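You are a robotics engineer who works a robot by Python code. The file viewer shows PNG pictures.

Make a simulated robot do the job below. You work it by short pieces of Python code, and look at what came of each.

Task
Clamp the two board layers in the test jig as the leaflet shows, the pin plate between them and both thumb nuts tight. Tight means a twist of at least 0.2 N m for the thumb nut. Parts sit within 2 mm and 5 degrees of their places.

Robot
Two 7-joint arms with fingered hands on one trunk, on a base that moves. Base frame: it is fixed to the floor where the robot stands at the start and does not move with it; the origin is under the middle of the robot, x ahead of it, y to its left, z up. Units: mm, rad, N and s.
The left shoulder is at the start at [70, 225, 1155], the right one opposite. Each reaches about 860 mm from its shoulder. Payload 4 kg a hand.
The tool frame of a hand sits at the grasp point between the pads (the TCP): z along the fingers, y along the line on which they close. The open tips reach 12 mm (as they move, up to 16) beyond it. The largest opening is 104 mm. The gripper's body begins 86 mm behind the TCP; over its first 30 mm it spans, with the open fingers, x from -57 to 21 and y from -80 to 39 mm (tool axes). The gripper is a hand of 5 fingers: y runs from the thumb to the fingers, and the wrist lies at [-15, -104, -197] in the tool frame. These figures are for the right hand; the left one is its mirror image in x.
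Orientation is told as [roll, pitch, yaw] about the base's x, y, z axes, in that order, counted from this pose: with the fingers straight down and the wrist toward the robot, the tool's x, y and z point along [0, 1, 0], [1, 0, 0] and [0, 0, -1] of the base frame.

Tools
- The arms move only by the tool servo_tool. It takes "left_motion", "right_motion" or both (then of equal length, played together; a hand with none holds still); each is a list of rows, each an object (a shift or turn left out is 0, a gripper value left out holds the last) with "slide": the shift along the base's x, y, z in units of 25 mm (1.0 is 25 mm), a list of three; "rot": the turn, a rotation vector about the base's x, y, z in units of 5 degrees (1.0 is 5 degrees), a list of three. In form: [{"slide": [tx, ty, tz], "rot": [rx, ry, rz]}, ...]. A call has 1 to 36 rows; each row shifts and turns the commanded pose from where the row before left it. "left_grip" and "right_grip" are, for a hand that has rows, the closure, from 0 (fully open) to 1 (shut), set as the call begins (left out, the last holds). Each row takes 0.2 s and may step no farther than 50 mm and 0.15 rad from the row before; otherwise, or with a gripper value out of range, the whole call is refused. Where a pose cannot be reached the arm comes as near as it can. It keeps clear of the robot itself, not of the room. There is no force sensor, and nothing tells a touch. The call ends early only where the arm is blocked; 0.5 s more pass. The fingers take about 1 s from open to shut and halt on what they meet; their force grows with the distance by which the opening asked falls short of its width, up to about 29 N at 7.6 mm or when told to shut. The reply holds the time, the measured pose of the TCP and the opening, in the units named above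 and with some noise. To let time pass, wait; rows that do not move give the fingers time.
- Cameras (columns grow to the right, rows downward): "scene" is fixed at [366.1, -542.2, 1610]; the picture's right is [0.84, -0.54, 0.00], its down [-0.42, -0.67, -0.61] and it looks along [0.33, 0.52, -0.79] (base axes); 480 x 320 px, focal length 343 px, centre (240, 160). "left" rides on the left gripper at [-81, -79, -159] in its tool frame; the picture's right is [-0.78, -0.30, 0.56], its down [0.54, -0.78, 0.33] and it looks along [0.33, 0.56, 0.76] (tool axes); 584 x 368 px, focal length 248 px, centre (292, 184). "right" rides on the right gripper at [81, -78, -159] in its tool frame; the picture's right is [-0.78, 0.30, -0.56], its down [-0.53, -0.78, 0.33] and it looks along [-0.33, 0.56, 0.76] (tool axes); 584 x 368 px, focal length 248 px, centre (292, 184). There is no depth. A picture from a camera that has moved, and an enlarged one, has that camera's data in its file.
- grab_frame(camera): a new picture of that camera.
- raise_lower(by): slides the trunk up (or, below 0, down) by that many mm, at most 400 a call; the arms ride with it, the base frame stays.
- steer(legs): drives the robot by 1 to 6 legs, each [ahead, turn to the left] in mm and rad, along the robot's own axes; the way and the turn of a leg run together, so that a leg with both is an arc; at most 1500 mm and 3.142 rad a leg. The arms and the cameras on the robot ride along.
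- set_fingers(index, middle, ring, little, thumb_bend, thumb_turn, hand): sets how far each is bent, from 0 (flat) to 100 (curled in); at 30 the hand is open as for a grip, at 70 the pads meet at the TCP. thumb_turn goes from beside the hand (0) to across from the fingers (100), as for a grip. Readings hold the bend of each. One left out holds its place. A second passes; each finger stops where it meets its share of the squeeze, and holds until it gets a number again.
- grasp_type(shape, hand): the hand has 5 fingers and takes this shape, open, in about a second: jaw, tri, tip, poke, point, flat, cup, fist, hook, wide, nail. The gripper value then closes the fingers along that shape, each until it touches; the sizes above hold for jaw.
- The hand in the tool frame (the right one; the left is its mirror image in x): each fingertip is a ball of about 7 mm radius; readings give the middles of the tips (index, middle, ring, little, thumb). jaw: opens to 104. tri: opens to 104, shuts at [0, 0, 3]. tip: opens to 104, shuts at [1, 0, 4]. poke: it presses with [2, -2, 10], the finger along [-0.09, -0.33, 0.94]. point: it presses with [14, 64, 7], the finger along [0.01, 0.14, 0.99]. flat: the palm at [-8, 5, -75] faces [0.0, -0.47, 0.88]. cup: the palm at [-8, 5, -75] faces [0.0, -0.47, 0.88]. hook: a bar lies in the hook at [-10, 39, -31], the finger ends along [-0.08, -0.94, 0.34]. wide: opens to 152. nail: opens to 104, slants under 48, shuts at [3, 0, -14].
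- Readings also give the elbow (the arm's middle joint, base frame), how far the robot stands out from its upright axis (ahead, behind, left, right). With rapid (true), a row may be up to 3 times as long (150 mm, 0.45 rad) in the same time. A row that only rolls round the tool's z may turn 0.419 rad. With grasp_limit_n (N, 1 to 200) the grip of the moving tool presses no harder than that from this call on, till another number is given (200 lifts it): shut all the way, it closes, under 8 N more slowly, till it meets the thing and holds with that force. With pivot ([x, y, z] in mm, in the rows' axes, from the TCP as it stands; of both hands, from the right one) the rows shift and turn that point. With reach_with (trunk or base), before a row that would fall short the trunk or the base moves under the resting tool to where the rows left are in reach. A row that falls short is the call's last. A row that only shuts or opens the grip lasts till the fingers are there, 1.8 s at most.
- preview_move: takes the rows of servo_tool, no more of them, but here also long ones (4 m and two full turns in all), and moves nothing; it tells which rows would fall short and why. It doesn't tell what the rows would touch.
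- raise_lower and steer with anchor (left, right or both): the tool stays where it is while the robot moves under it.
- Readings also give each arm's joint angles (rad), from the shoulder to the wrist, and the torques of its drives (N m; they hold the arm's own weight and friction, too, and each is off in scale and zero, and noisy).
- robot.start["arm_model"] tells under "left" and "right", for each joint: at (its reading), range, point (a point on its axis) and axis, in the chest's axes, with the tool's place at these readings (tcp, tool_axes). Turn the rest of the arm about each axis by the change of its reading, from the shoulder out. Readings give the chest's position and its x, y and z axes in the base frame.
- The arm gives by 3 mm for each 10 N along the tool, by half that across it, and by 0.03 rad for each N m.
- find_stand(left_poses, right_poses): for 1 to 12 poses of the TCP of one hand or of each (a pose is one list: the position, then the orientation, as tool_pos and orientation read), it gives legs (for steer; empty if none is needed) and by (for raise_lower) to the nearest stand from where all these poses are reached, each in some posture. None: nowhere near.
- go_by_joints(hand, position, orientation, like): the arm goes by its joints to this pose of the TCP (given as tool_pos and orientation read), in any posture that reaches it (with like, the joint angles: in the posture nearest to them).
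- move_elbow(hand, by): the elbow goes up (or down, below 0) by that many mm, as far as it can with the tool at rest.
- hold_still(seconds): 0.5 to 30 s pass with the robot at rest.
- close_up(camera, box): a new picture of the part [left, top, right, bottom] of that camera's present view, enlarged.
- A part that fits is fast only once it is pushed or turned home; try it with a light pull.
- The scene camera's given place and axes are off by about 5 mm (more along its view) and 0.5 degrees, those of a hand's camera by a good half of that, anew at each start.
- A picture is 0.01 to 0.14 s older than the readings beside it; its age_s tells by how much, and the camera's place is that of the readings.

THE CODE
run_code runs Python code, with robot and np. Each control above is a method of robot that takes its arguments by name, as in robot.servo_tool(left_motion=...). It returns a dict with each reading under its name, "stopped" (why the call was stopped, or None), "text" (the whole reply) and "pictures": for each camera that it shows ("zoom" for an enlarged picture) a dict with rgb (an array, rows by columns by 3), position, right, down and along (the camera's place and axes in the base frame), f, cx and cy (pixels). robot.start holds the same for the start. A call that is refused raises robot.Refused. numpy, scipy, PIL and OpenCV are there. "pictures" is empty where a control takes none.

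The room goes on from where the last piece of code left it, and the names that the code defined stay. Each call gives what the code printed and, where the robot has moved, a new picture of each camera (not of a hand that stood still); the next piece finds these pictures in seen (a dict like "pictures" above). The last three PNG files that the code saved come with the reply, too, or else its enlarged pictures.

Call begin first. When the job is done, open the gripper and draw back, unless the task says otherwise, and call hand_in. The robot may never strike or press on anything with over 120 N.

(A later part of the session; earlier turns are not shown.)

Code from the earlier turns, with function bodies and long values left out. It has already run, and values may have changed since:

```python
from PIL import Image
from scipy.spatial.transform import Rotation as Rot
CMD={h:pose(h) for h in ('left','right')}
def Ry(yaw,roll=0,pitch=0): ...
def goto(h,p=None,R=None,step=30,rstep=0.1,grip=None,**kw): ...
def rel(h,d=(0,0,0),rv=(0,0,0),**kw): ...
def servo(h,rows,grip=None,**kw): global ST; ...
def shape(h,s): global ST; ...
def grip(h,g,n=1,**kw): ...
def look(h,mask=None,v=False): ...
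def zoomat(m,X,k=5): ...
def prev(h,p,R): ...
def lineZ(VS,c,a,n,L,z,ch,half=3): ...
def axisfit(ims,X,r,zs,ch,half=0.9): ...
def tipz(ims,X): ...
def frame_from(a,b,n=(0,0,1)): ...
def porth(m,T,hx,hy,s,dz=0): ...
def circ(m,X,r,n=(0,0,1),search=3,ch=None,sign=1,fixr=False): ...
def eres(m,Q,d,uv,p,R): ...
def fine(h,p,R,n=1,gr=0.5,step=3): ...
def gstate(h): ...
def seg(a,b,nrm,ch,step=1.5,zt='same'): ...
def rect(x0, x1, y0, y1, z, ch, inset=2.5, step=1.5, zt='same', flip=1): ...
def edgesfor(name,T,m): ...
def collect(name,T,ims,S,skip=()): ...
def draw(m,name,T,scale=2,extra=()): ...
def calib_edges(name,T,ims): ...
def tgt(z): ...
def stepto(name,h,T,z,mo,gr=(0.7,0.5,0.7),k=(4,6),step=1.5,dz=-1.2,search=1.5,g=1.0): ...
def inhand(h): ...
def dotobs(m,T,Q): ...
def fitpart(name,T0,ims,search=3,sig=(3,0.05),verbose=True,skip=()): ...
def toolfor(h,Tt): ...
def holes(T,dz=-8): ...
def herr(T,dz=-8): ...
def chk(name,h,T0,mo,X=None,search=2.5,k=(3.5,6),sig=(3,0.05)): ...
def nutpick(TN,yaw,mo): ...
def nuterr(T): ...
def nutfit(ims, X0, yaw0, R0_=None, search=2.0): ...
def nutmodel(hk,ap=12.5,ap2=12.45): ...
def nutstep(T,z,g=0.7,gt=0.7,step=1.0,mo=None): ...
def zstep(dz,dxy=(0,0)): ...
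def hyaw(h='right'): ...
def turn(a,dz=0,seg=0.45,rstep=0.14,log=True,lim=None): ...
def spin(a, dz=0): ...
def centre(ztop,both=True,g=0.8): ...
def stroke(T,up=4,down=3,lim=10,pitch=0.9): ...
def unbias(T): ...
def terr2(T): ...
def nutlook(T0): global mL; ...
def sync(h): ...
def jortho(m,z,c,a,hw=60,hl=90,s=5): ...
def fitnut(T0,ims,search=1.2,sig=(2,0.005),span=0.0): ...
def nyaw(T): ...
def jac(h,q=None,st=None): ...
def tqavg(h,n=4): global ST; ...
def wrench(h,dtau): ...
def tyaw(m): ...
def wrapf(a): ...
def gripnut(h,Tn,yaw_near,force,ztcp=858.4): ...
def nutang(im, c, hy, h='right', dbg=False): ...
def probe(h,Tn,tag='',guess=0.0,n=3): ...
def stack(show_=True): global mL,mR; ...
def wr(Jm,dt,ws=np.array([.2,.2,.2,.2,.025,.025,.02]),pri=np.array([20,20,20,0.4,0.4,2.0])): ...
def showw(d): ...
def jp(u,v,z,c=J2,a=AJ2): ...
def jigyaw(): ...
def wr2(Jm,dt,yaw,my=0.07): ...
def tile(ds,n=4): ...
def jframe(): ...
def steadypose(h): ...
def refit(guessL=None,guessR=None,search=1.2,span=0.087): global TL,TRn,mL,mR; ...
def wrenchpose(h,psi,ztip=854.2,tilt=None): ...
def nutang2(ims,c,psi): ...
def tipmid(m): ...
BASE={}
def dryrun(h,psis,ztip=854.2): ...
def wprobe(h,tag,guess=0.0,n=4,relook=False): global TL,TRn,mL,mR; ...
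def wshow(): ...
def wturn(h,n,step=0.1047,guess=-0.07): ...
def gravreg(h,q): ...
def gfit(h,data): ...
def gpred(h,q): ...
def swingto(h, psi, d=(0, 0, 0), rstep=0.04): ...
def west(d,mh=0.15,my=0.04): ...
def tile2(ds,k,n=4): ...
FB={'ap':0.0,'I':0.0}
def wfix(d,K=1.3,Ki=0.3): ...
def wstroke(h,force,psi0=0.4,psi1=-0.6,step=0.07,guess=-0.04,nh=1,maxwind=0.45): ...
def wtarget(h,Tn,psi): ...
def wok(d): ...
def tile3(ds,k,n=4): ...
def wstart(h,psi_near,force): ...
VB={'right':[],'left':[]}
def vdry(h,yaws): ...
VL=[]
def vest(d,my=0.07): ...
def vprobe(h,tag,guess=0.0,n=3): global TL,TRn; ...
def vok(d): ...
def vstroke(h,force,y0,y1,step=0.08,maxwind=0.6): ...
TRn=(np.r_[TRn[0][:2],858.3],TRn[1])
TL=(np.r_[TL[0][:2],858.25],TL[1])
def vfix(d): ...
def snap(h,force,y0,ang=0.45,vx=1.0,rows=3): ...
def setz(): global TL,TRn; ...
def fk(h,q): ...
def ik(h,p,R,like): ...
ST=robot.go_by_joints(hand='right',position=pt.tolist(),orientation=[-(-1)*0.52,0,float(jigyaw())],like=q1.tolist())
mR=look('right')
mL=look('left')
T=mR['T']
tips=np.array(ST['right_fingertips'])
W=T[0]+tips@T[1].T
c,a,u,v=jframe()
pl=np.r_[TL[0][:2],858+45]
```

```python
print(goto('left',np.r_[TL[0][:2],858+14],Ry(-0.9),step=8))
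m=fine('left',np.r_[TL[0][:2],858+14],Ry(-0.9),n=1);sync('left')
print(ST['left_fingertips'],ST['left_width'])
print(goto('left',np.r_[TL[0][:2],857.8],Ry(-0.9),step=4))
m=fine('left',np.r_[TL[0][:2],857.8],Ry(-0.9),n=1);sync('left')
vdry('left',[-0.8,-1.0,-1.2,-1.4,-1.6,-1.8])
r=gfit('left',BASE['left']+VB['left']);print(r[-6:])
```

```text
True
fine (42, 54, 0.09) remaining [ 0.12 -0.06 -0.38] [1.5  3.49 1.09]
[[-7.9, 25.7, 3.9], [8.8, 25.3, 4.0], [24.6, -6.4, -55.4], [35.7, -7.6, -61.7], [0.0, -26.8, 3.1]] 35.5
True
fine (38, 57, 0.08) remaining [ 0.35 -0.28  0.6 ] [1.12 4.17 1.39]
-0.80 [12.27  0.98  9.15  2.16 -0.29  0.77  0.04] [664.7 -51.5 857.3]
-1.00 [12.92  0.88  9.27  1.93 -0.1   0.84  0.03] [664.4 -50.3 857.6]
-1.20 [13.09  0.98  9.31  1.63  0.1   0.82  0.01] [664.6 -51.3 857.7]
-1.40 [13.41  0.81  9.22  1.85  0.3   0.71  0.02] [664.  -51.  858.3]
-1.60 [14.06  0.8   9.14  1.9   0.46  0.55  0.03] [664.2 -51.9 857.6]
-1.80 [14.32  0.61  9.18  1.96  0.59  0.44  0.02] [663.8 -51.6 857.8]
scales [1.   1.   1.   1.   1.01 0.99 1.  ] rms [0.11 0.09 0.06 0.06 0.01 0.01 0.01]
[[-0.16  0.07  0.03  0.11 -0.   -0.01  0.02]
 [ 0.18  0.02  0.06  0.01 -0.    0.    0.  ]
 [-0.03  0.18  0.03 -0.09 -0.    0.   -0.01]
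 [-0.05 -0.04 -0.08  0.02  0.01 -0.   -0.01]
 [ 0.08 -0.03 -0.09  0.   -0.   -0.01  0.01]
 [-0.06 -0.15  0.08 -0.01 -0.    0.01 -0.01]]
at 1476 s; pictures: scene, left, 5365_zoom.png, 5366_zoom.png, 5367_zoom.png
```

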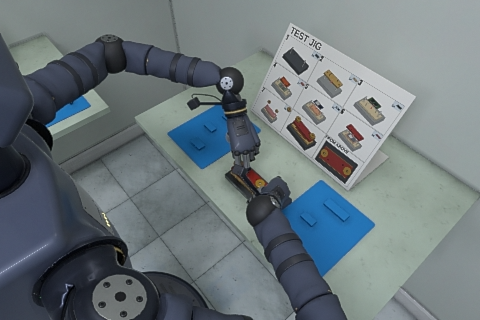

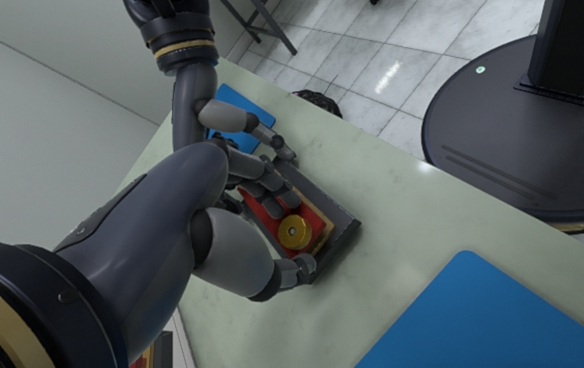

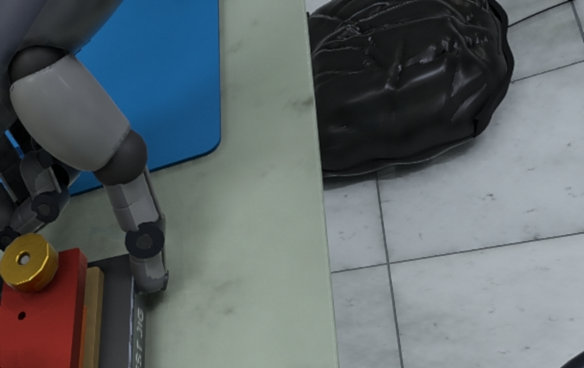

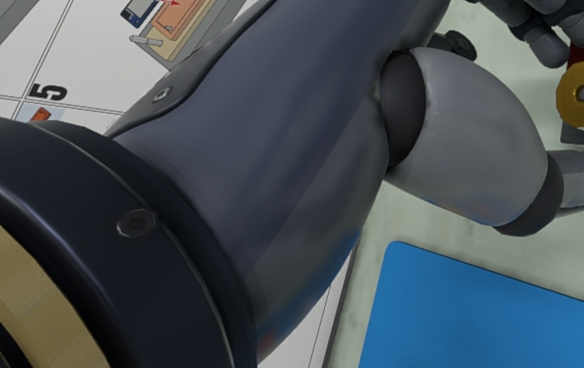

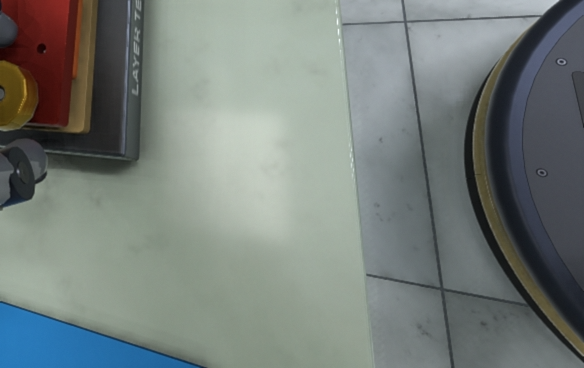

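```python
VX=0.6
def vfix(d,K=1.0,Ki=0.3):
    s=1 if d['h']=='right' else -1;ps=d['ty'];err=s*VX-d['eh'][0]
    FB['I']=float(np.clip(FB['I']+Ki*err,-2,2));want=float(np.clip(K*err+FB['I'],-3,3));mv=float(np.clip(want-FB['ap'],-1.2,1.2));FB['ap']+=mv
    return np.r_[mv*np.array([-np.sin(ps),np.cos(ps)]),0]
setz()
vstroke('left',20,-0.9,-1.75)
refit();setz()
```

```text
open yaw -0.70 nut -2.790 d 0.001 off [-0.27 -0.19 -1.03] w 35.5 tipx [-7.9  8.8  0. ] wrench [-0.01 -0.21  0.4   0.    0.    0.01]
light yaw -0.70 nut -2.785 d 0.005 off [-0.59 -0.1  -0.95] w 15.3 tipx [-9.2  7.8  0.3] wrench [ 0.63  0.32 -0.53 -0.02 -0.   -0.03]
f12 yaw -0.70 nut -2.780 d 0.005 off [-0.93  0.15 -1.11] w 15.0 tipx [-8.7  9.4 -1.8] wrench [1.35 2.25 0.26 0.02 0.02 0.01]
f17 yaw -0.71 nut -2.775 d 0.005 off [-0.37 -0.31 -0.82] w 14.2 tipx [-8.7  8.4 -1.8] wrench [ 2.36  1.02  2.09 -0.05  0.01 -0.05]
f20 yaw -0.71 nut -2.790 d -0.015 off [-0.51 -0.36 -0.74] w 13.8 tipx [-8.7  8.7 -0.7] wrench [ 2.45  1.2   2.05 -0.16  0.02 -0.03]
t0 yaw -0.79 nut -2.790 d -0.000 off [-0.36 -0.62 -0.77] w 14.1 tipx [-8.3  8.5 -0.4] wrench [ 0.88  0.68  3.1   0.07 -0.01 -0.14]
t1 yaw -0.87 nut -2.790 d -0.000 off [-0.61 -0.31 -0.7 ] w 13.6 tipx [-9.1  8.5  0.6] wrench [ 0.25 -0.14  2.72 -0.   -0.01 -0.08]
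t2 yaw -0.95 nut -2.790 d -0.000 off [-0.04 -0.32 -0.96] w 13.3 tipx [-10.7   8.5  -1. ] wrench [-0.45 -0.28  0.52 -0.04  0.01 -0.05]
t3 yaw -1.03 nut -2.795 d -0.005 off [ 0.3  -0.61 -0.78] w 13.4 tipx [-9.7  9.1 -2.1] wrench [-2.63  1.04  1.71  0.07 -0.01 -0.15]
t4 yaw -1.11 nut -2.800 d -0.005 off [-0.02 -0.25 -0.76] w 13.4 tipx [-7.7  9.4 -1.5] wrench [-1.22  0.67  1.81 -0.03  0.   -0.13]
t5 yaw -1.19 nut -2.815 d -0.015 off [-0.05 -0.05 -0.48] w 13.4 tipx [-8.2  9.4 -0.1] wrench [-3.1   0.32  1.91 -0.03 -0.   -0.24]
t6 yaw -1.27 nut -2.815 d -0.000 off [-3.27  0.22 -0.47] w 13.4 tipx [-7.8  7.   0.8] wrench [ 2.06  0.24  0.87  0.   -0.01 -0.18]
halt
rel yaw -1.27 nut -2.800 d 0.015 off [-2.41  0.1  -0.25] w 36.2 tipx [-8.8  8.7  0.4] wrench [ 0.06  0.3  -0.07  0.03 -0.    0.01]
L [665.61 -51.77 858.23] rel -2.949 circ [(0, 0), (1, 0)] res [-0.05 -0.3  -0.22  0.03] edges 138 med 0.03 dots []
R [ 678.72 -140.9   858.26] rel -2.503 circ [(0, 0), (1, 0)] res [ 0.06 -0.1  -0.22 -0.18] edges 143 med 0.03 dots []
jig (array([672.16, -96.34]), np.float64(0.14607678837740745))
at 1508 s; pictures: scene, left, a.png
```

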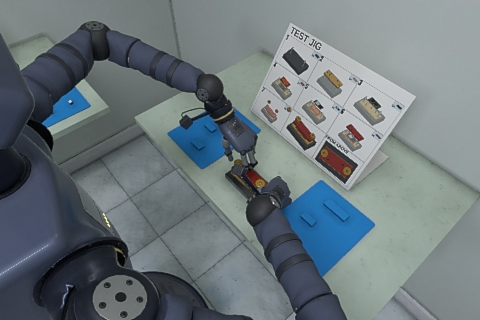

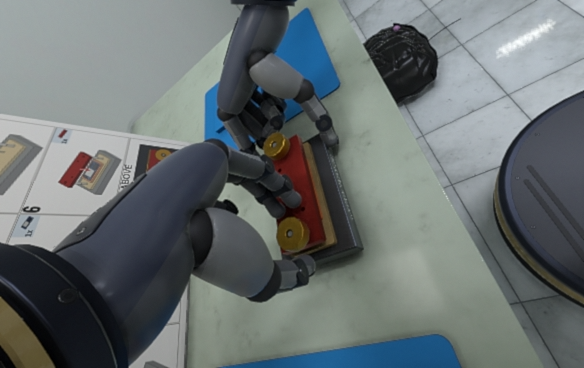

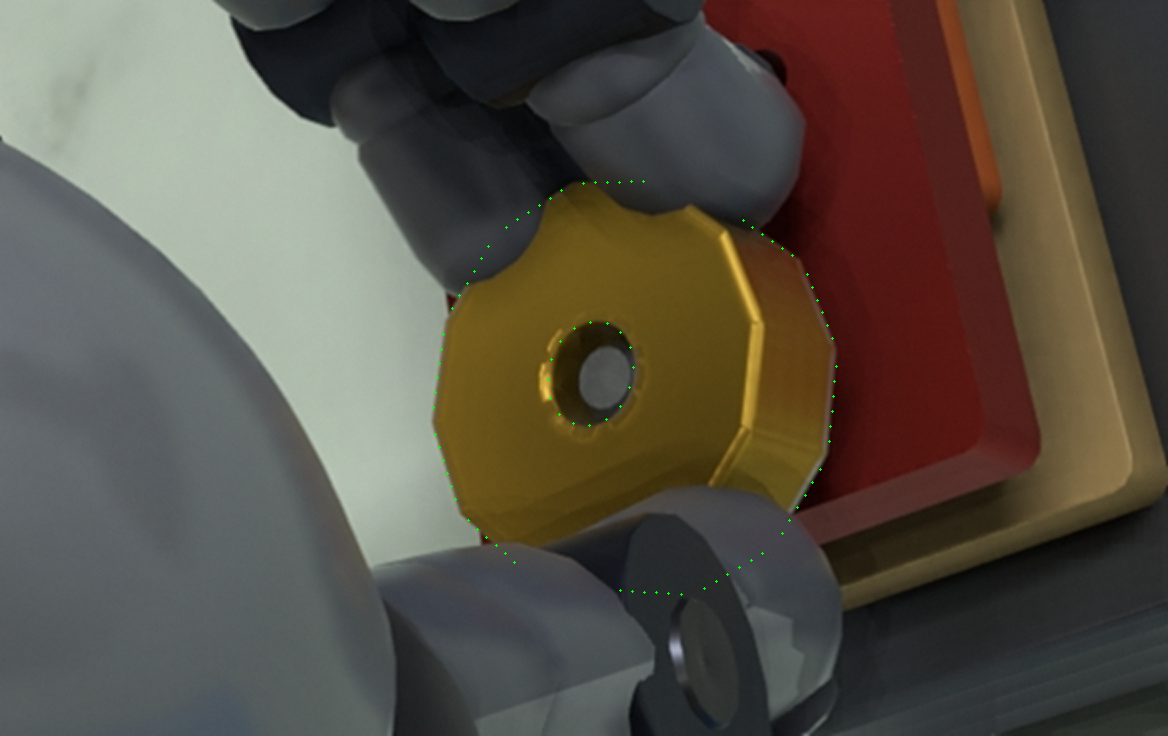

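```python
for i,d in enumerate(VL):
    if d['tag'] in('light',): continue
    print(i,d['h'][0],d['tag'],'yaw %.2f nut %.3f ph %.2f'%(d['ty'],d['ny'],wrapf(d['ty']-d['ny'])),d['eh'].round(1),'w',d['w'],vest(d)[[0,1,2,5]].round(2))
```

```text
0 r open yaw 2.36 nut -1.828 ph -0.00 [-0.6 -0.4 -0.6] w 37.2 [ 0.01  0.06  0.12 -0.02]
2 r f12 yaw 2.35 nut -1.823 ph -0.02 [ 0.5 -0.2 -0.4] w 17.2 [ 2.   -0.85  0.09 -0.06]
3 r f17 yaw 2.35 nut -1.823 ph -0.02 [ 0.1 -0.  -0.7] w 16.6 [ 0.89  0.94  0.15 -0.01]
4 r f20 yaw 2.34 nut -1.823 ph -0.03 [-0.1 -0.3 -0.6] w 15.4 [ 1.77 -1.11 -0.43 -0.05]
5 r t0 yaw 2.26 nut -1.828 ph -0.10 [ 0.9 -0.5 -0.6] w 15.6 [ 1.65  0.57 -0.52 -0.04]
6 r t1 yaw 2.19 nut -1.828 ph -0.17 [ 0.8 -0.7 -0.7] w 14.7 [-1.7  -0.32  1.59 -0.09]
7 r t2 yaw 2.11 nut -1.836 ph -0.24 [ 0.7 -0.5 -0.7] w 14.3 [-2.44 -0.27  1.09 -0.15]
8 r t3 yaw 2.03 nut -1.901 ph -0.26 [ 1.2 -0.4 -0.6] w 14.4 [-2.53 -0.23  1.57 -0.2 ]
9 r t4 yaw 1.96 nut -1.981 ph -0.25 [ 1.2 -0.4 -0.5] w 14.9 [-2.32  0.18  1.34 -0.18]
10 r t5 yaw 1.87 nut -2.046 ph 0.25 [ 1.3 -0.4 -0.6] w 14.9 [-3.43 -1.36  2.25 -0.19]
11 r t6 yaw 1.79 nut -2.116 ph 0.24 [ 1.4 -0.2 -0.8] w 14.3 [-3.84  0.33  2.24 -0.15]
12 r t7 yaw 1.71 nut -2.121 ph 0.17 [ 1.7 -0.6 -0.6] w 14.3 [-3.87  0.8   3.59 -0.19]
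13 r t8 yaw 1.64 nut -2.256 ph 0.23 [ 1.  -0.3 -0.7] w 15.4 [-3.65  0.89  2.64 -0.19]
14 r t9 yaw 1.55 nut -2.296 ph 0.19 [ 1.3 -0.5 -1. ] w 15.7 [-3.59  1.09  1.7  -0.23]
15 r rel yaw 1.54 nut -2.276 ph 0.16 [-1.2  0.3 -0.6] w 38.6 [-0.02  0.01 -0.12 -0.01]
16 r open yaw 2.43 nut -2.276 ph -0.00 [ 0.5 -0.1 -0.6] w 38.6 [ 0.05 -0.14  0.12  0.  ]
18 r f12 yaw 2.43 nut -2.276 ph -0.00 [ 0.4  0.5 -0.5] w 16.1 [-0.1  -0.43  0.01 -0.01]
19 r f17 yaw 2.43 nut -2.276 ph -0.01 [ 0.5  0.3 -0.2] w 16.1 [-0.88 -1.33  0.6  -0.  ]
20 r f22 yaw 2.42 nut -2.281 ph -0.01 [ 0.4  0.6 -0.6] w 15.5 [-0.24  0.46 -1.84 -0.01]
21 r f25 yaw 2.42 nut -2.276 ph -0.02 [ 0.2  0.4 -0.5] w 14.6 [ 0.04 -0.94 -0.38 -0.02]
22 r t0 yaw 2.34 nut -2.281 ph -0.09 [ 0.6 -0.1 -0.5] w 12.7 [-0.53  1.84  0.58 -0.08]
23 r t1 yaw 2.26 nut -2.286 ph -0.16 [ 0.6  0.  -0.3] w 13.9 [ 0.31  0.44  0.03 -0.21]
24 r t2 yaw 2.19 nut -2.296 ph -0.23 [-0.3  0.4 -0.4] w 13.9 [ 1.94  0.21 -0.36 -0.32]
25 r t3 yaw 2.11 nut -2.331 ph 0.25 [ 0.2  0.4 -0.5] w 14.0 [ 2.17  0.02 -0.38 -0.34]
26 r t4 yaw 2.02 nut -2.261 ph 0.10 [ 1.9  3.6 -1.6] w 0.0 [  0.48 -10.92   1.59  -0.11]
27 r rel yaw 2.01 nut -2.261 ph 0.09 [ 1.4 -0.8 -0.3] w 38.5 [-0.03  0.32  0.04  0.  ]
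28 r open yaw 2.39 nut -2.326 ph 0.00 [ 1.   1.1 -0.2] w 38.5 [-0.    0.22 -0.36 -0.01]
30 r f12 yaw 2.38 nut -2.331 ph -0.00 [ 1.4  0.5 -0.9] w 18.0 [ 0.33  0.21 -0.49  0.  ]
31 r f17 yaw 2.38 nut -2.326 ph -0.01 [ 1.4  0.2 -0.3] w 17.3 [-0.48 -0.37  1.86 -0.03]
32 r f21 yaw 2.37 nut -2.321 ph -0.02 [ 1.1  0.  -0.6] w 14.8 [-2.05  0.72  3.3  -0.03]
33 r t0 yaw 2.30 nut -2.331 ph -0.08 [ 1.3 -0.  -0.6] w 14.3 [-3.03  0.76  1.5  -0.06]
34 r t1 yaw 2.21 nut -2.321 ph -0.18 [ 0.   0.2 -0.3] w 13.9 [ 0.56  0.01 -0.59 -0.16]
35 r t2 yaw 2.13 nut -2.326 ph -0.25 [ 0.1  0.3 -0.4] w 15.0 [ 2.77  0.6   0.36 -0.26]
36 r t3 yaw 2.05 nut -2.196 ph 0.06 [ 2.8  1.4 -0.9] w 14.4 [-2.87 -2.13  2.53 -0.05]
37 r rel yaw 2.05 nut -2.326 ph 0.19 [ 0.8  0.8 -0.4] w 38.4 [ 0.01  0.05 -0.06 -0.01]
38 r open yaw 2.39 nut -2.321 ph -0.00 [0.7 0.1 0.2] w 38.4 [-0.03  0.24 -0.03 -0.01]
40 r f12 yaw 2.38 nut -2.321 ph -0.01 [ 0.6 -0.5 -0.1] w 17.2 [-0.65 -1.61  0.3   0.01]
41 r f17 yaw 2.38 nut -2.331 ph -0.00 [ 0.4  0.1 -0.1] w 16.2 [-0.91 -0.84  0.57 -0.  ]
42 r f22 yaw 2.37 nut -2.331 ph -0.01 [ 0.9  0.3 -0. ] w 14.3 [ 0.34 -0.89  0.54 -0.07]
43 r f26 yaw 2.37 nut -2.321 ph -0.02 [0.2 0.2 0. ] w 13.1 [ 1.71 -0.59  1.67 -0.11]
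44 r t0 yaw 2.31 nut -2.341 ph -0.06 [ 1.1 -0.9 -0.5] w 13.0 [ 1.56  1.1  -0.24 -0.13]
45 r t1 yaw 2.25 nut -2.331 ph -0.13 [-1.   0.2  0.3] w 12.6 [ 1.2  -2.33  1.74 -0.11]
46 r t2 yaw 2.19 nut -2.336 ph -0.19 [-0.6  0.1  0.3] w 12.6 [ 1.33 -0.66 -1.15 -0.1 ]
47 r t3 yaw 2.13 nut -2.341 ph -0.24 [-1.1  0.3 -0. ] w 12.5 [-0.05 -0.36 -0.56 -0.13]
48 r t4 yaw 2.07 nut -2.351 ph 0.24 [-1.7  0.2  0.3] w 12.5 [ 0.06  0.02  2.17 -0.21]
49 r t5 yaw 2.01 nut -2.356 ph 0.18 [-5.6 -0.3 -0.2] w 11.4 [ 3.64  0.74  1.71 -0.22]
50 r rel yaw 2.01 nut -2.395 ph 0.21 [-5.4 -0.4  0.5] w 38.0 [ 0.    0.16 -0.09 -0.  ]
51 r open yaw 1.82 nut -2.365 ph -0.00 [ 1.  -0.1 -0.3] w 38.0 [0.04 0.31 0.06 0.01]
52 r rel yaw 1.37 nut -2.365 ph 0.07 [ 1.8 -0.6 -0.2] w 35.5 [ 0.02  0.35 -0.39 -0.01]
53 r open yaw 1.82 nut -2.365 ph -0.00 [0.9 0.  0.1] w 35.4 [-0.06 -0.06 -0.02 -0.02]
54 r rel yaw 1.37 nut -2.365 ph 0.07 [ 1.8 -0.6  0.7] w 38.4 [ 0.15 -0.58 -0.09  0.02]
55 l open yaw -0.69 nut -2.790 ph 0.00 [-0.3 -0.2 -1. ] w 35.5 [-0.01 -0.21  0.4   0.01]
57 l f12 yaw -0.70 nut -2.780 ph -0.02 [-0.9  0.2 -1.1] w 15.0 [1.35 2.25 0.26 0.01]
58 l f17 yaw -0.71 nut -2.775 ph -0.03 [-0.4 -0.3 -0.8] w 14.2 [ 2.36  1.02  2.09 -0.05]
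59 l f20 yaw -0.71 nut -2.790 ph -0.01 [-0.5 -0.4 -0.7] w 13.8 [ 2.45  1.2   2.05 -0.03]
60 l t0 yaw -0.79 nut -2.790 ph -0.09 [-0.4 -0.6 -0.8] w 14.1 [ 0.88  0.68  3.1  -0.14]
61 l t1 yaw -0.87 nut -2.790 ph -0.18 [-0.6 -0.3 -0.7] w 13.6 [ 0.25 -0.14  2.72 -0.08]
62 l t2 yaw -0.95 nut -2.790 ph -0.26 [-0.  -0.3 -1. ] w 13.3 [-0.45 -0.28  0.52 -0.05]
63 l t3 yaw -1.03 nut -2.795 ph 0.20 [ 0.3 -0.6 -0.8] w 13.4 [-2.63  1.04  1.71 -0.15]
64 l t4 yaw -1.11 nut -2.800 ph 0.12 [-0.  -0.2 -0.8] w 13.4 [-1.22  0.67  1.81 -0.13]
65 l t5 yaw -1.19 nut -2.815 ph 0.06 [-0.  -0.1 -0.5] w 13.4 [-3.1   0.32  1.91 -0.24]
66 l t6 yaw -1.27 nut -2.815 ph -0.02 [-3.3  0.2 -0.5] w 13.4 [ 2.06  0.24  0.87 -0.18]
67 l rel yaw -1.27 nut -2.800 ph -0.04 [-2.4  0.1 -0.2] w 36.2 [ 0.06  0.3  -0.07  0.01]
at 1508 s; pictures: none, as the robot has not moved
```

```python
VX=0.4
vstroke('left',23,-0.75,-1.5,step=0.07,maxwind=0.55)
refit();setz()
```

```text
open yaw -0.71 nut -2.795 d 0.008 off [-0.36 -0.62 -0.34] w 36.2 tipx [-8.8  8.7  0. ] wrench [-0.08  0.07 -0.04 -0.01 -0.   -0.  ]
light yaw -0.71 nut -2.790 d 0.005 off [-0.72 -0.22 -0.44] w 17.6 tipx [-8.8  8.7  0.1] wrench [ 0.49 -0.72  1.4   0.01 -0.01 -0.02]
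f12 yaw -0.71 nut -2.790 d -0.000 off [-0.29 -0.4  -0.55] w 16.7 tipx [-10.1   8.7   1. ] wrench [ 2.15 -0.04  0.8   0.04  0.02  0.01]
f17 yaw -0.72 nut -2.795 d -0.005 off [-0.38 -0.11 -0.5 ] w 15.9 tipx [-7.9  8.1  1. ] wrench [ 0.8  -0.08  0.12 -0.06 -0.02 -0.02]
f22 yaw -0.72 nut -2.790 d 0.005 off [-0.34 -0.25 -0.54] w 14.8 tipx [-8.8  9.7  1. ] wrench [ 0.33 -0.41  0.87  0.06 -0.01 -0.1 ]
f23 yaw -0.73 nut -2.790 d -0.000 off [-0.05 -0.38 -0.54] w 14.3 tipx [-10.    9.7   1.1] wrench [-0.18 -1.39  0.36 -0.06 -0.02 -0.06]
t0 yaw -0.80 nut -2.785 d 0.005 off [ 0.3  -0.1  -0.46] w 14.1 tipx [-9.4  7.5  0.3] wrench [-2.47 -0.42 -0.07  0.09 -0.   -0.06]
t1 yaw -0.87 nut -2.785 d 0.000 off [ 0.63  0.29 -0.66] w 13.8 tipx [-10.9   8.2  -0.4] wrench [-2.08  1.22 -0.63 -0.   -0.01 -0.08]
t2 yaw -0.94 nut -2.795 d -0.010 off [-1.06 -0.4  -0.67] w 13.4 tipx [-10.8   8.2  -0.4] wrench [-0.45  1.7  -0.23 -0.02  0.01 -0.04]
t3 yaw -1.01 nut -2.845 d -0.050 off [ 0.08 -0.43 -0.54] w 13.7 tipx [-9.2  7.3 -0.9] wrench [ 2.13  0.76 -0.46 -0.02  0.01 -0.05]
t4 yaw -1.08 nut -2.855 d -0.010 off [-0.64  0.04 -0.53] w 13.6 tipx [-9.2  7.8  0. ] wrench [-0.1   0.13 -0.25  0.02  0.01 -0.11]
t5 yaw -1.15 nut -2.815 d 0.040 off [-0.04  0.19 -0.35] w 13.1 tipx [-11.    8.8   0. ] wrench [ 1.16  2.42  1.69  0.06  0.01 -0.2 ]
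t6 yaw -1.22 nut -2.840 d -0.025 off [-0.36 -0.06 -0.17] w 13.5 tipx [-8.9  7.   2.2] wrench [ 2.13  1.33  1.58  0.07  0.   -0.15]
t7 yaw -1.29 nut -2.830 d 0.010 off [-2.97  0.06 -0.35] w 13.4 tipx [-8.9  8.4  0.2] wrench [ 2.64  1.58  0.69  0.08 -0.01 -0.15]
halt
rel yaw -1.29 nut -2.805 d 0.025 off [-1.3   0.21 -0.44] w 36.8 tipx [-9.2  8.9 -0.7] wrench [ 0.07 -0.15  0.15  0.   -0.   -0.01]
L [666.33 -51.79 858.2 ] rel -2.949 circ [(0, 0), (1, 0)] res [-0.06 -0.3  -0.23  0.04] edges 140 med 0.03 dots []
R [ 679.03 -140.95  858.26] rel -2.503 circ [(0, 0), (1, 0)] res [ 0.05 -0.12 -0.24 -0.17] edges 142 med 0.03 dots []
jig (array([672.68, -96.37]), np.float64(0.14151942730921707))
at 1542 s; pictures: scene, a.png
```

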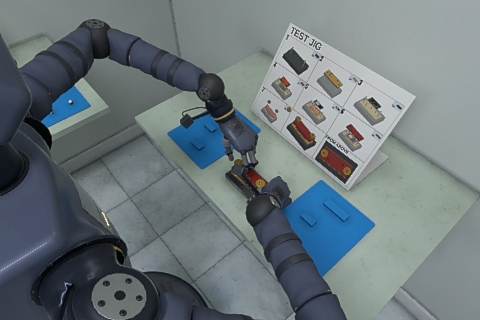

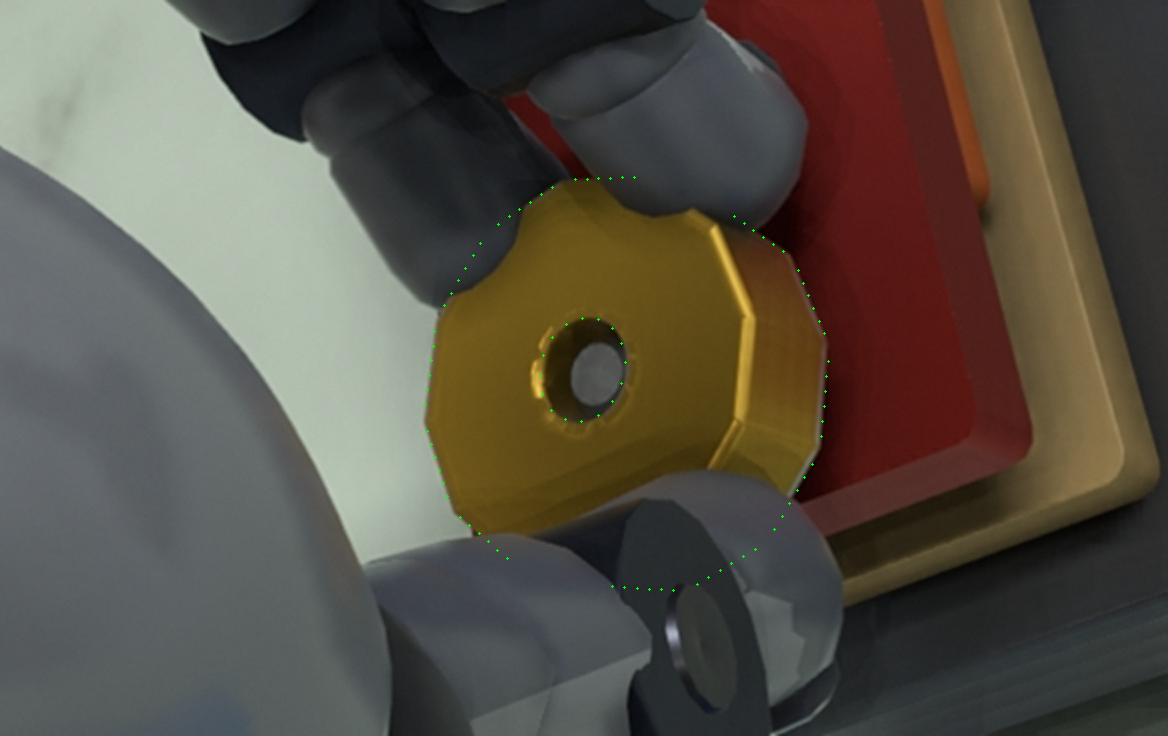

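```python
for i in [5,8,11,14,21,22,23,24,25,33,35,44,47,48,59,60,62,65,66,73,74,76,78,79,80]:
    d=VL[i];t=d['tips'][[0,1,4]]
    # tips relative to the nut top centre, tool axes
    r=np.c_[t[:,0]+d['eh'][0],t[:,1]+d['eh'][1],-t[:,2]+d['eh'][2]]
    ang=np.arctan2(r[:,0],r[:,1])+d['ty']-d['ny']
    print(i,d['h'][0],d['tag'],'rad',np.hypot(r[:,0],r[:,1]).round(1),'z',r[:,2].round(1),'ph',np.degrees([wrapf(a) for a in ang]).round(0),'x',r[:,0].round(1),vest(d)[[0,5]].round(2))
```

```text
5 r t0 rad [15.9 16.5 17.6] z [-4.2 -4.6 -2.8] ph [ 1. -9. -5.] x [ 9.5 -9.1 -0.1] [ 1.65 -0.04]
8 r t3 rad [16.6 16.2 17.9] z [-4.3 -4.5 -3.5] ph [ -5. -12.  12.] x [10.7 -7.3  1. ] [-2.53 -0.2 ]
11 r t6 rad [17.1 16.7 17.1] z [-4.2 -5.4 -3.4] ph [ -3. -10.  10.] x [11.6 -6.7  1.2] [-3.84 -0.15]
14 r t9 rad [16.3 16.  17.6] z [-4.7 -3.6 -3.2] ph [-11.  12.   5.] x [10.  -7.7  1.8] [-3.59 -0.23]
21 r f25 rad [16.9 16.4 17.6] z [-4.9 -4.8 -3.1] ph [ 2.  1. -1.] x [ 9.1 -7.7  0.1] [ 0.04 -0.02]
22 r t0 rad [16.6 15.5 17. ] z [-4.3 -4.5 -3.6] ph [ 3. -7. -5.] x [10.3 -8.1 -0.2] [-0.53 -0.08]
23 r t1 rad [15.8 15.6 18.3] z [-4.4 -4.3 -2.6] ph [-11. -11.  -8.] x [ 7.5 -8.1 -0.5] [ 0.31 -0.21]
24 r t2 rad [15.7 16.4 17.9] z [-4.5 -4.4 -2.7] ph [12. 14. -9.] x [ 6.6 -9.  -1.4] [ 1.94 -0.32]
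25 r t3 rad [15.9 16.8 18.7] z [-4.6 -5.3 -1.9] ph [ 11.   7. -10.] x [  7.1 -10.2  -1.9] [ 2.17 -0.34]
33 r t0 rad [17.1 16.  18.4] z [-4.4 -4.6 -3.8] ph [ 8. -1. -6.] x [11.6 -7.   0.5] [-3.03 -0.06]
35 r t2 rad [16.2 16.  17.9] z [-4.5 -4.6 -3.6] ph [-10.  11.  -7.] x [ 9.2 -9.  -2.2] [ 2.77 -0.26]
44 r t0 rad [14.9 13.9 18.1] z [-4.6 -2.7 -3.4] ph [-4. -8. -7.] x [ 7.4 -8.   1.1] [ 1.56 -0.13]
47 r t3 rad [16.4 16.6 16.8] z [-3.8 -2.8 -3.2] ph [-15.   6.  -3.] x [  8.  -10.7  -3.1] [-0.05 -0.13]
48 r t4 rad [16.1 16.5 16.4] z [-3.5 -2.8 -2.2] ph [11.  1. -9.] x [  7.4 -11.1  -2.1] [ 0.06 -0.21]
59 l f20 rad [16.2 16.6 16.9] z [-5.3 -4.6 -4.4] ph [-5. -1.  3.] x [-9.2  8.2 -1.2] [ 2.45 -0.03]
60 l t0 rad [16.1 15.4 17.3] z [-4.5 -4.3 -4.2] ph [-8. -3. -3.] x [-8.7  8.1 -0.8] [ 0.88 -0.14]
62 l t2 rad [16.8 15.8 17.6] z [-4.9 -4.5 -3.5] ph [  6. -12. -11.] x [-10.7   8.5  -1. ] [-0.45 -0.05]
65 l t5 rad [15.3 16.7 16.9] z [-5.5 -4.  -3.2] ph [0. 7. 4.] x [-8.2  9.4 -0.1] [-3.1  -0.24]
66 l t6 rad [15.8 15.3 17.3] z [-4.3 -4.5 -3.5] ph [14. 13.  7.] x [-11.1   3.7  -2.5] [ 2.06 -0.18]
73 l f23 rad [17.3 17.1 18.6] z [-5.9 -3.5 -3.7] ph [-8.  2. -5.] x [-10.1   9.6   1. ] [-0.18 -0.06]
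74 l t0 rad [16.8 15.9 18.3] z [-4.3 -3.3 -4.4] ph [-9. -7. -8.] x [-9.1  7.8  0.6] [-2.47 -0.06]
76 l t2 rad [16.4 15.9 18.2] z [-4.5 -4.  -3.5] ph [-0. 13. -9.] x [-11.9   7.1  -1.5] [-0.45 -0.04]
78 l t4 rad [16.  16.1 16.9] z [-5.  -2.7 -3.7] ph [ 4.  8. 14.] x [-9.8  7.2 -0.6] [-0.1  -0.11]
79 l t5 rad [16.1 16.8 16.7] z [-5.  -3.9 -3.6] ph [-8.  7.  6.] x [-11.    8.8  -0. ] [ 1.16 -0.2 ]
80 l t6 rad [14.1 17.4 16.8] z [-3.6 -4.1 -3. ] ph [-8. -4. -3.] x [-9.3  6.6  1.8] [ 2.13 -0.15]
at 1542 s; pictures: none, as the robot has not moved
```

```python
def vstroke2(h,force,y0,ph0,nst,step=0.07,dz=-0.4):
    Tn=TL if h=='left' else TRn;y=y0+wrapf(nyaw(Tn)+ph0-y0);s=1 if h=='right' else -1;n0=len(VL)
    goto(h,None,Ry(y+0.06),rstep=0.12)
    for dy,g in ((0.03,0.9),(0,0.6)):
        m=look(h);sync(h);e=Tn[0]+s*VX*np.array([-np.sin(y),np.cos(y),0])+[0,0,dz]-m['T'][0];goto(h,CMD[h][0]+g*e,Ry(y+dy),step=2,rstep=0.05)
    d=vprobe(h,'open');FB['ap']=0;FB['I']=0;VB[h].append(d)
    grip(h,1.0,grasp_limit_n=7);servo(h,[{'slide':[0,0,0]}]*3);d=vprobe(h,'light',n=1);ok=vok(d)
    for f in list(np.arange(12,force,5.0))+[force]:
        if not ok: break
        rel(h,vfix(d),[0,0,-0.005]);grip(h,1.0,n=1,grasp_limit_n=float(f));d=vprobe(h,'f%d'%f,n=1);ok=vok(d)
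    for i in range(nst):
        if not ok: break
        rel(h,vfix(d),[0,0,-step],rstep=0.04);d=vprobe(h,'t%d'%i,0.0);ok=vok(d)
    grip(h,0.64);vprobe(h,'rel')
VX=0.5
vstroke2('left',21,-0.9,0.26,6)
refit();setz()
```

```text
open yaw -0.98 nut -2.800 d 0.008 off [-0.62 -0.75 -1.01] w 36.8 tipx [-9.2  8.9 -0.7] wrench [-0.12 -0.17  0.04 -0.04 -0.    0.02]
light yaw -0.98 nut -2.795 d 0.005 off [-0.79 -0.49 -0.75] w 17.3 tipx [-8.8  9.1  0.1] wrench [ 1.02 -0.29  1.32  0.03  0.01 -0.  ]
f12 yaw -0.98 nut -2.800 d -0.005 off [-0.44 -0.51 -1.18] w 15.2 tipx [-10.1   9.   -0.1] wrench [ 2.28  1.29  0.23 -0.01  0.01 -0.01]
f17 yaw -0.99 nut -2.800 d 0.000 off [-0.29 -0.68 -1.23] w 15.9 tipx [-9.4  9.4 -0.1] wrench [ 3.25  1.91  0.02 -0.06  0.02  0.05]
f21 yaw -0.99 nut -2.800 d 0.000 off [-0.57 -0.7  -1.5 ] w 15.2 tipx [-10.2  10.7   0.8] wrench [ 3.25  1.7   0.66 -0.02  0.01  0.04]
t0 yaw -1.06 nut -2.805 d -0.005 off [-0.37 -1.02 -1.32] w 14.6 tipx [-9.1 10.7 -0.2] wrench [ 2.    1.99  1.95  0.09 -0.01 -0.06]
t1 yaw -1.13 nut -2.815 d -0.010 off [-0.14 -0.39 -1.31] w 15.4 tipx [-7.8  8.9 -0.4] wrench [ 1.69  1.55  1.29 -0.03  0.01 -0.11]
t2 yaw -1.20 nut -2.845 d -0.030 off [ 0.   -0.66 -1.03] w 14.5 tipx [-7.8  8.9 -0.6] wrench [-1.99  1.21  1.61  0.05  0.   -0.22]
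t3 yaw -1.27 nut -2.845 d -0.000 off [ 0.13 -0.18 -1.24] w 15.2 tipx [-7.8  8.9 -0.6] wrench [-1.7   1.94  0.41 -0.06  0.01 -0.26]
t4 yaw -1.34 nut -2.855 d -0.010 off [-2.61 -0.29 -1.36] w 13.9 tipx [-8.9  8.6  1.9] wrench [ 2.92  3.22  0.27  0.   -0.   -0.28]
t5 yaw -1.41 nut -2.840 d 0.015 off [-2.98 -0.65 -0.85] w 15.6 tipx [-9.3 10.2  0.6] wrench [ 2.74  2.08  1.28  0.09 -0.   -0.21]
halt
rel yaw -1.41 nut -2.825 d 0.015 off [-0.67 -0.15 -0.48] w 38.6 tipx [-9.   8.8  0.1] wrench [0.07 0.04 0.1  0.02 0.01 0.03]
L [667.3  -51.73 858.21] rel -2.964 circ [(0, 0), (1, 0)] res [-0.05 -0.23 -0.24  0.04] edges 134 med 0.04 dots []
R [ 679.31 -140.93  858.29] rel -2.504 circ [(0, 0), (1, 0)] res [ 0.05 -0.1  -0.28 -0.15] edges 140 med 0.04 dots []
jig (array([673.31, -96.33]), np.float64(0.1338563473216725))
at 1570 s; pictures: scene, left, 5824_zoom.png, 5825_zoom.png, 5826_zoom.png
```

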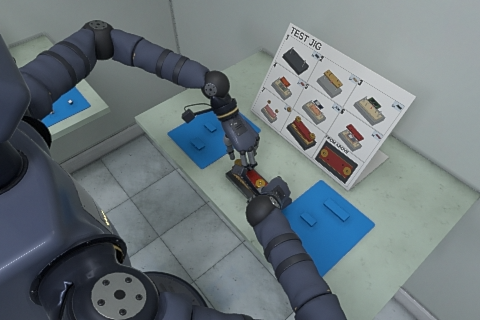

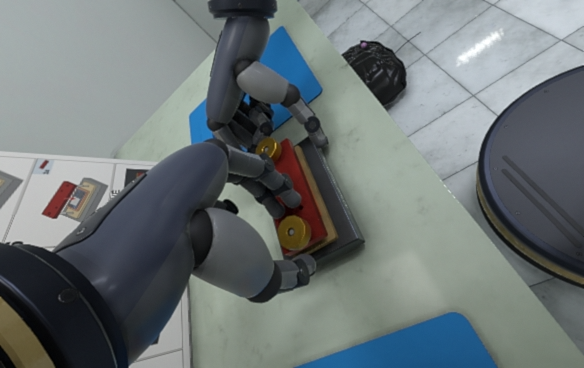

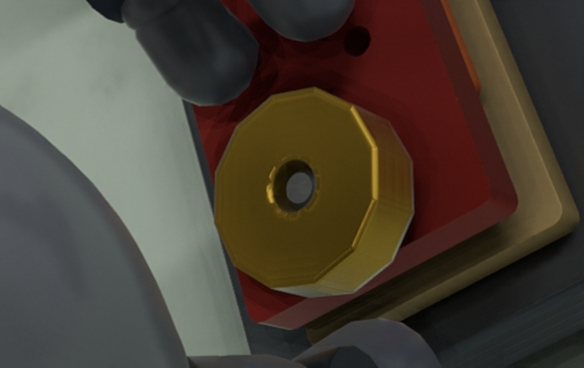

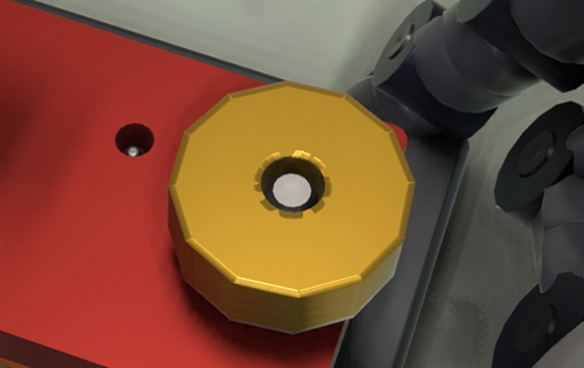

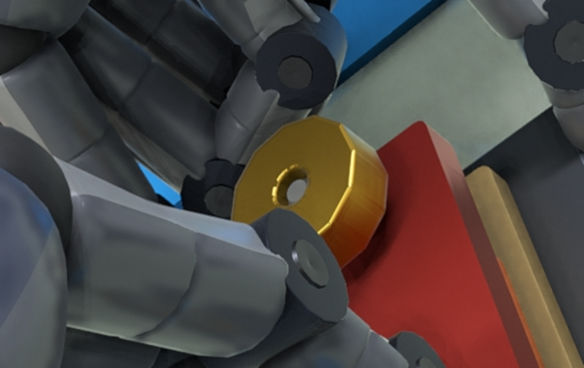

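```python
VX=0.5
vstroke2('left',24,-0.9,0.20,5,step=0.065,dz=-1.2)
refit();setz()
```

```text
open yaw -1.06 nut -2.810 d 0.020 off [-0.53 -0.32 -1.19] w 38.6 tipx [-9.   8.8  0.1] wrench [-0.04  0.36  0.01  0.07 -0.   -0.01]
light yaw -1.06 nut -2.815 d -0.005 off [-0.93 -0.23 -1.22] w 18.2 tipx [-8.2  8.3  0.1] wrench [ 0.77 -0.4   0.01 -0.01  0.01  0.03]
f12 yaw -1.06 nut -2.815 d -0.000 off [-0.82 -0.27 -1.08] w 18.2 tipx [-9.2  9.   0.1] wrench [ 0.34  0.37  2.4   0.05 -0.    0.  ]
f17 yaw -1.07 nut -2.810 d 0.005 off [-0.91 -0.29 -1.29] w 18.1 tipx [-9.2  9.   0.2] wrench [ 0.79  0.7   0.64 -0.   -0.01 -0.05]
f22 yaw -1.07 nut -2.810 d 0.000 off [-0.77 -0.33 -1.17] w 17.2 tipx [-9.2  8.5  0.2] wrench [ 0.98  0.98 -0.34  0.06 -0.01 -0.01]
f24 yaw -1.08 nut -2.825 d -0.015 off [-0.8  -0.35 -1.24] w 16.8 tipx [-9.2  8.5  0.2] wrench [ 0.76 -0.34  0.47 -0.09  0.   -0.02]
t0 yaw -1.14 nut -2.820 d 0.005 off [-0.3  -0.61 -1.49] w 15.1 tipx [-8.3 10.1 -1.1] wrench [ 1.83  1.8  -0.26 -0.08 -0.   -0.04]
t1 yaw -1.21 nut -2.820 d -0.000 off [ 0.42 -0.45 -1.43] w 14.6 tipx [-9.4  9.9 -1.2] wrench [-0.79  2.54 -0.59  0.02 -0.   -0.18]
t2 yaw -1.27 nut -2.835 d -0.015 off [-0.41 -0.5  -1.47] w 14.6 tipx [-8.4  8.1  1.4] wrench [ 0.88  3.34  0.07 -0.02 -0.01 -0.21]
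t3 yaw -1.34 nut -2.825 d 0.010 off [-2.6   0.09 -1.31] w 14.3 tipx [-8.6  8.1 -0.8] wrench [ 2.65  2.88  0.34  0.09 -0.   -0.12]
t4 yaw -1.40 nut -2.835 d -0.010 off [-2.85 -0.21 -1.36] w 15.5 tipx [-7.8  8.6 -1.3] wrench [ 4.75  2.11  1.16  0.01 -0.   -0.11]
halt
rel yaw -1.40 nut -2.830 d 0.005 off [-0.26 -0.09 -0.47] w 39.0 tipx [-8.2  8.5 -0.2] wrench [ 0.24 -0.35 -0.06 -0.02  0.    0.03]
L [667.99 -51.78 858.23] rel -2.967 circ [(0, 0), (1, 0)] res [-0.04 -0.21 -0.26  0.02] edges 128 med 0.03 dots []
R [ 679.94 -140.98  858.27] rel -2.504 circ [(0, 0), (1, 0)] res [ 0.05 -0.08 -0.3  -0.12] edges 136 med 0.03 dots []
jig (array([673.96, -96.38]), np.float64(0.13316213609658067))
at 1596 s; pictures: scene, 5950_zoom.png, 5951_zoom.png, 5952_zoom.png
```

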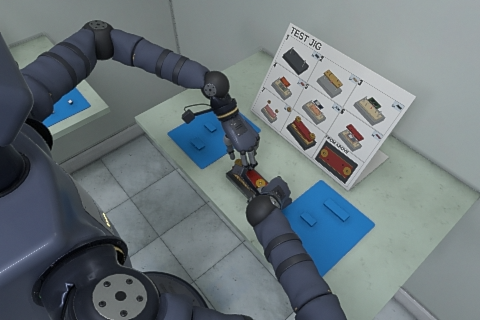

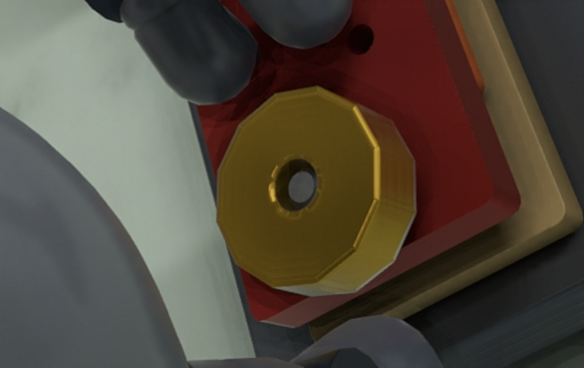

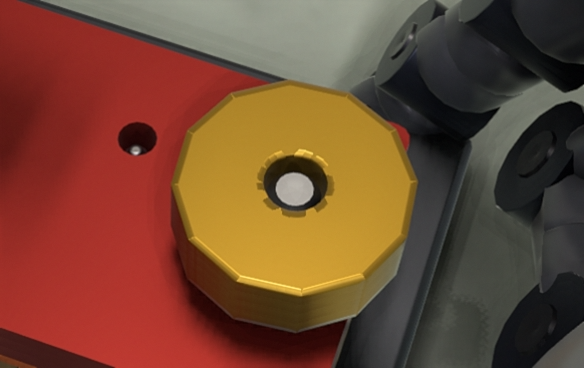

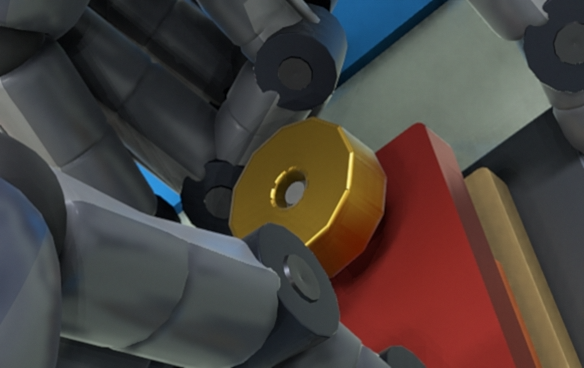

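```python
print(rel('left',[0,0,40],step=8), rel('left',[0,30,50],rv=[0,0,0.5],step=15))
refit();setz()
for it in range(2):
    c,a,u,v=jframe();e=np.r_[np.array([670.5,-93.9])-c,0];da=0.149-a
    piv=np.r_[c,816.8]-CMD['right'][0]
    dp=e+np.cross([0,0,da],-piv)
    print('move',dp,da)
    rel('right',dp,[0,0,da],step=1.5,rstep=0.01)
    gL=(TL[0]+e+np.cross([0,0,da],TL[0]-np.r_[c,858]),Rot.from_euler('z',da).as_matrix()@TL[1]);gR=(TRn[0]+e+np.cross([0,0,da],TRn[0]-np.r_[c,858]),Rot.from_euler('z',da).as_matrix()@TRn[1])
    refit(gL,gR,search=2.0);setz()
```

```text
True True
L [667.96 -51.7  858.22] rel -2.964 circ [(0, 0), (1, 0)] res [-0.18 -0.25 -0.16  0.01] edges 143 med 0.03 dots []
R [ 680.03 -140.98  858.14] rel -2.509 circ [(0, 0), (1, 0)] res [ 0.02 -0.1  -0.14 -0.06] edges 144 med 0.05 dots []
jig (array([674.  , -96.34]), np.float64(0.1343041146889763))
move [-2.74  2.5   0.  ] 0.014695885311023699
L [664.3  -49.32 858.59] rel -2.978 circ [] res [] edges 112 med 0.17 dots []
R [ 680.05 -140.99  858.11] rel -2.545 circ [(0, 0), (1, 0)] res [ 0.01 -0.09 -0.15 -0.07] edges 143 med 0.06 dots []
jig (array([672.18, -95.16]), np.float64(0.1700685013224421))
move [-2.73  1.18  0.  ] -0.021068501322442118
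L [664.8  -48.87 858.  ] rel -3.025 circ [] res [] edges 116 med 0.19 dots []
R [ 679.99 -140.98  858.22] rel -2.537 circ [(0, 0), (1, 0)] res [ 0.02 -0.12 -0.13 -0.08] edges 144 med 0.04 dots []
jig (array([672.39, -94.93]), np.float64(0.16345184022892068))
at 1601 s; pictures: scene, left, 5991_zoom.png, 5992_zoom.png, 5993_zoom.png
```

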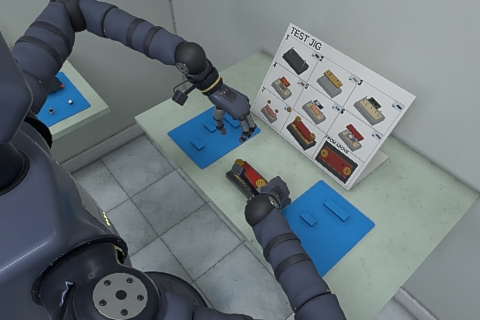

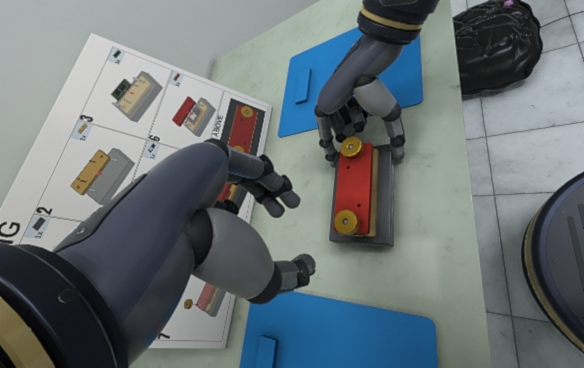

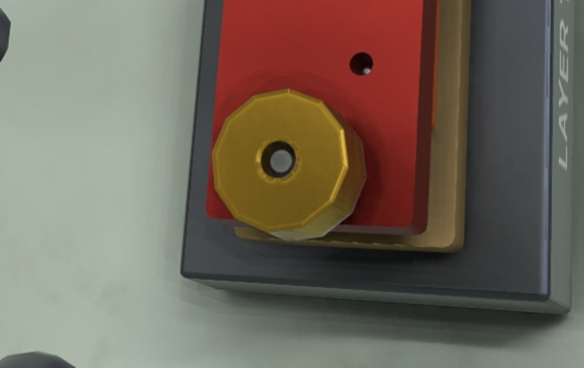

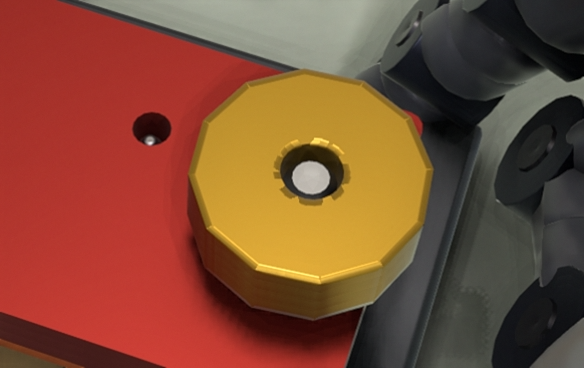

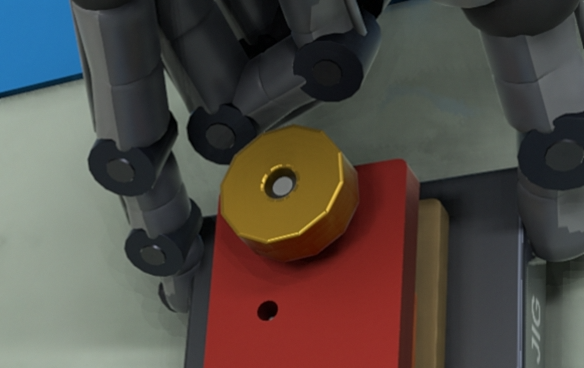

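```python
rel('right',[5.4,-3.6,0],[0,0,0.006],step=2)
grip('right',0.1);servo('right',[{'slide':[0,0,0]}]*3);print(ST['right_fingertips'],ST['right_width'])
print(rel('right',-90*CMD['right'][1][:,2],step=10))
TL=(np.array([667.96,-51.7,858.2]),Rot.from_euler('z',-2.964+0.1343).as_matrix());TRn=(np.array([680.0,-140.98,858.2]),Rot.from_euler('z',-2.506+0.1343).as_matrix())
refit();Tr,out=stack()
```

```text
[[0.2, 54.1, 3.2], [-9.5, -3.9, -48.3], [-25.3, -7.1, -55.2], [-36.0, -8.1, -63.1], [-0.7, -55.8, 2.4]] 93.0
True
L [667.97 -51.71 858.18] rel -2.965 circ [(0, 0), (1, 0)] res [-0.11 -0.18 -0.17 -0.01] edges 143 med 0.04 dots []
R [ 680.3  -141.35  857.4 ] rel -2.499 circ [(1, 0)] res [-0.04 -0.06] edges 144 med 0.09 dots []
jig (array([674.13, -96.53]), np.float64(0.13669671645758008))
red [673.94 -96.68 843.87] rpy [  0.31  -0.02 130.25] z at L/R 843.88 843.85 circ [(0, 2), (0, 3), (1, 2), (1, 3)] res [ 0.01  0.02 -0.03  0.01 -0.02 -0.02 -0.02  0.01] edges 0 med 0.00 dots []
L [667.97 -51.71 858.17] yaw -2.829 circ [(0, 0), (1, 0)] res [-0.12 -0.16 -0.18 -0.  ] edges 142 med 0.04 dots []
R [ 680.29 -141.36  857.4 ] yaw -2.366 circ [(1, 0)] res [-0.06 -0.06] edges 144 med 0.09 dots []
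at 1606 s; pictures: scene, right, a.png, b.png
```

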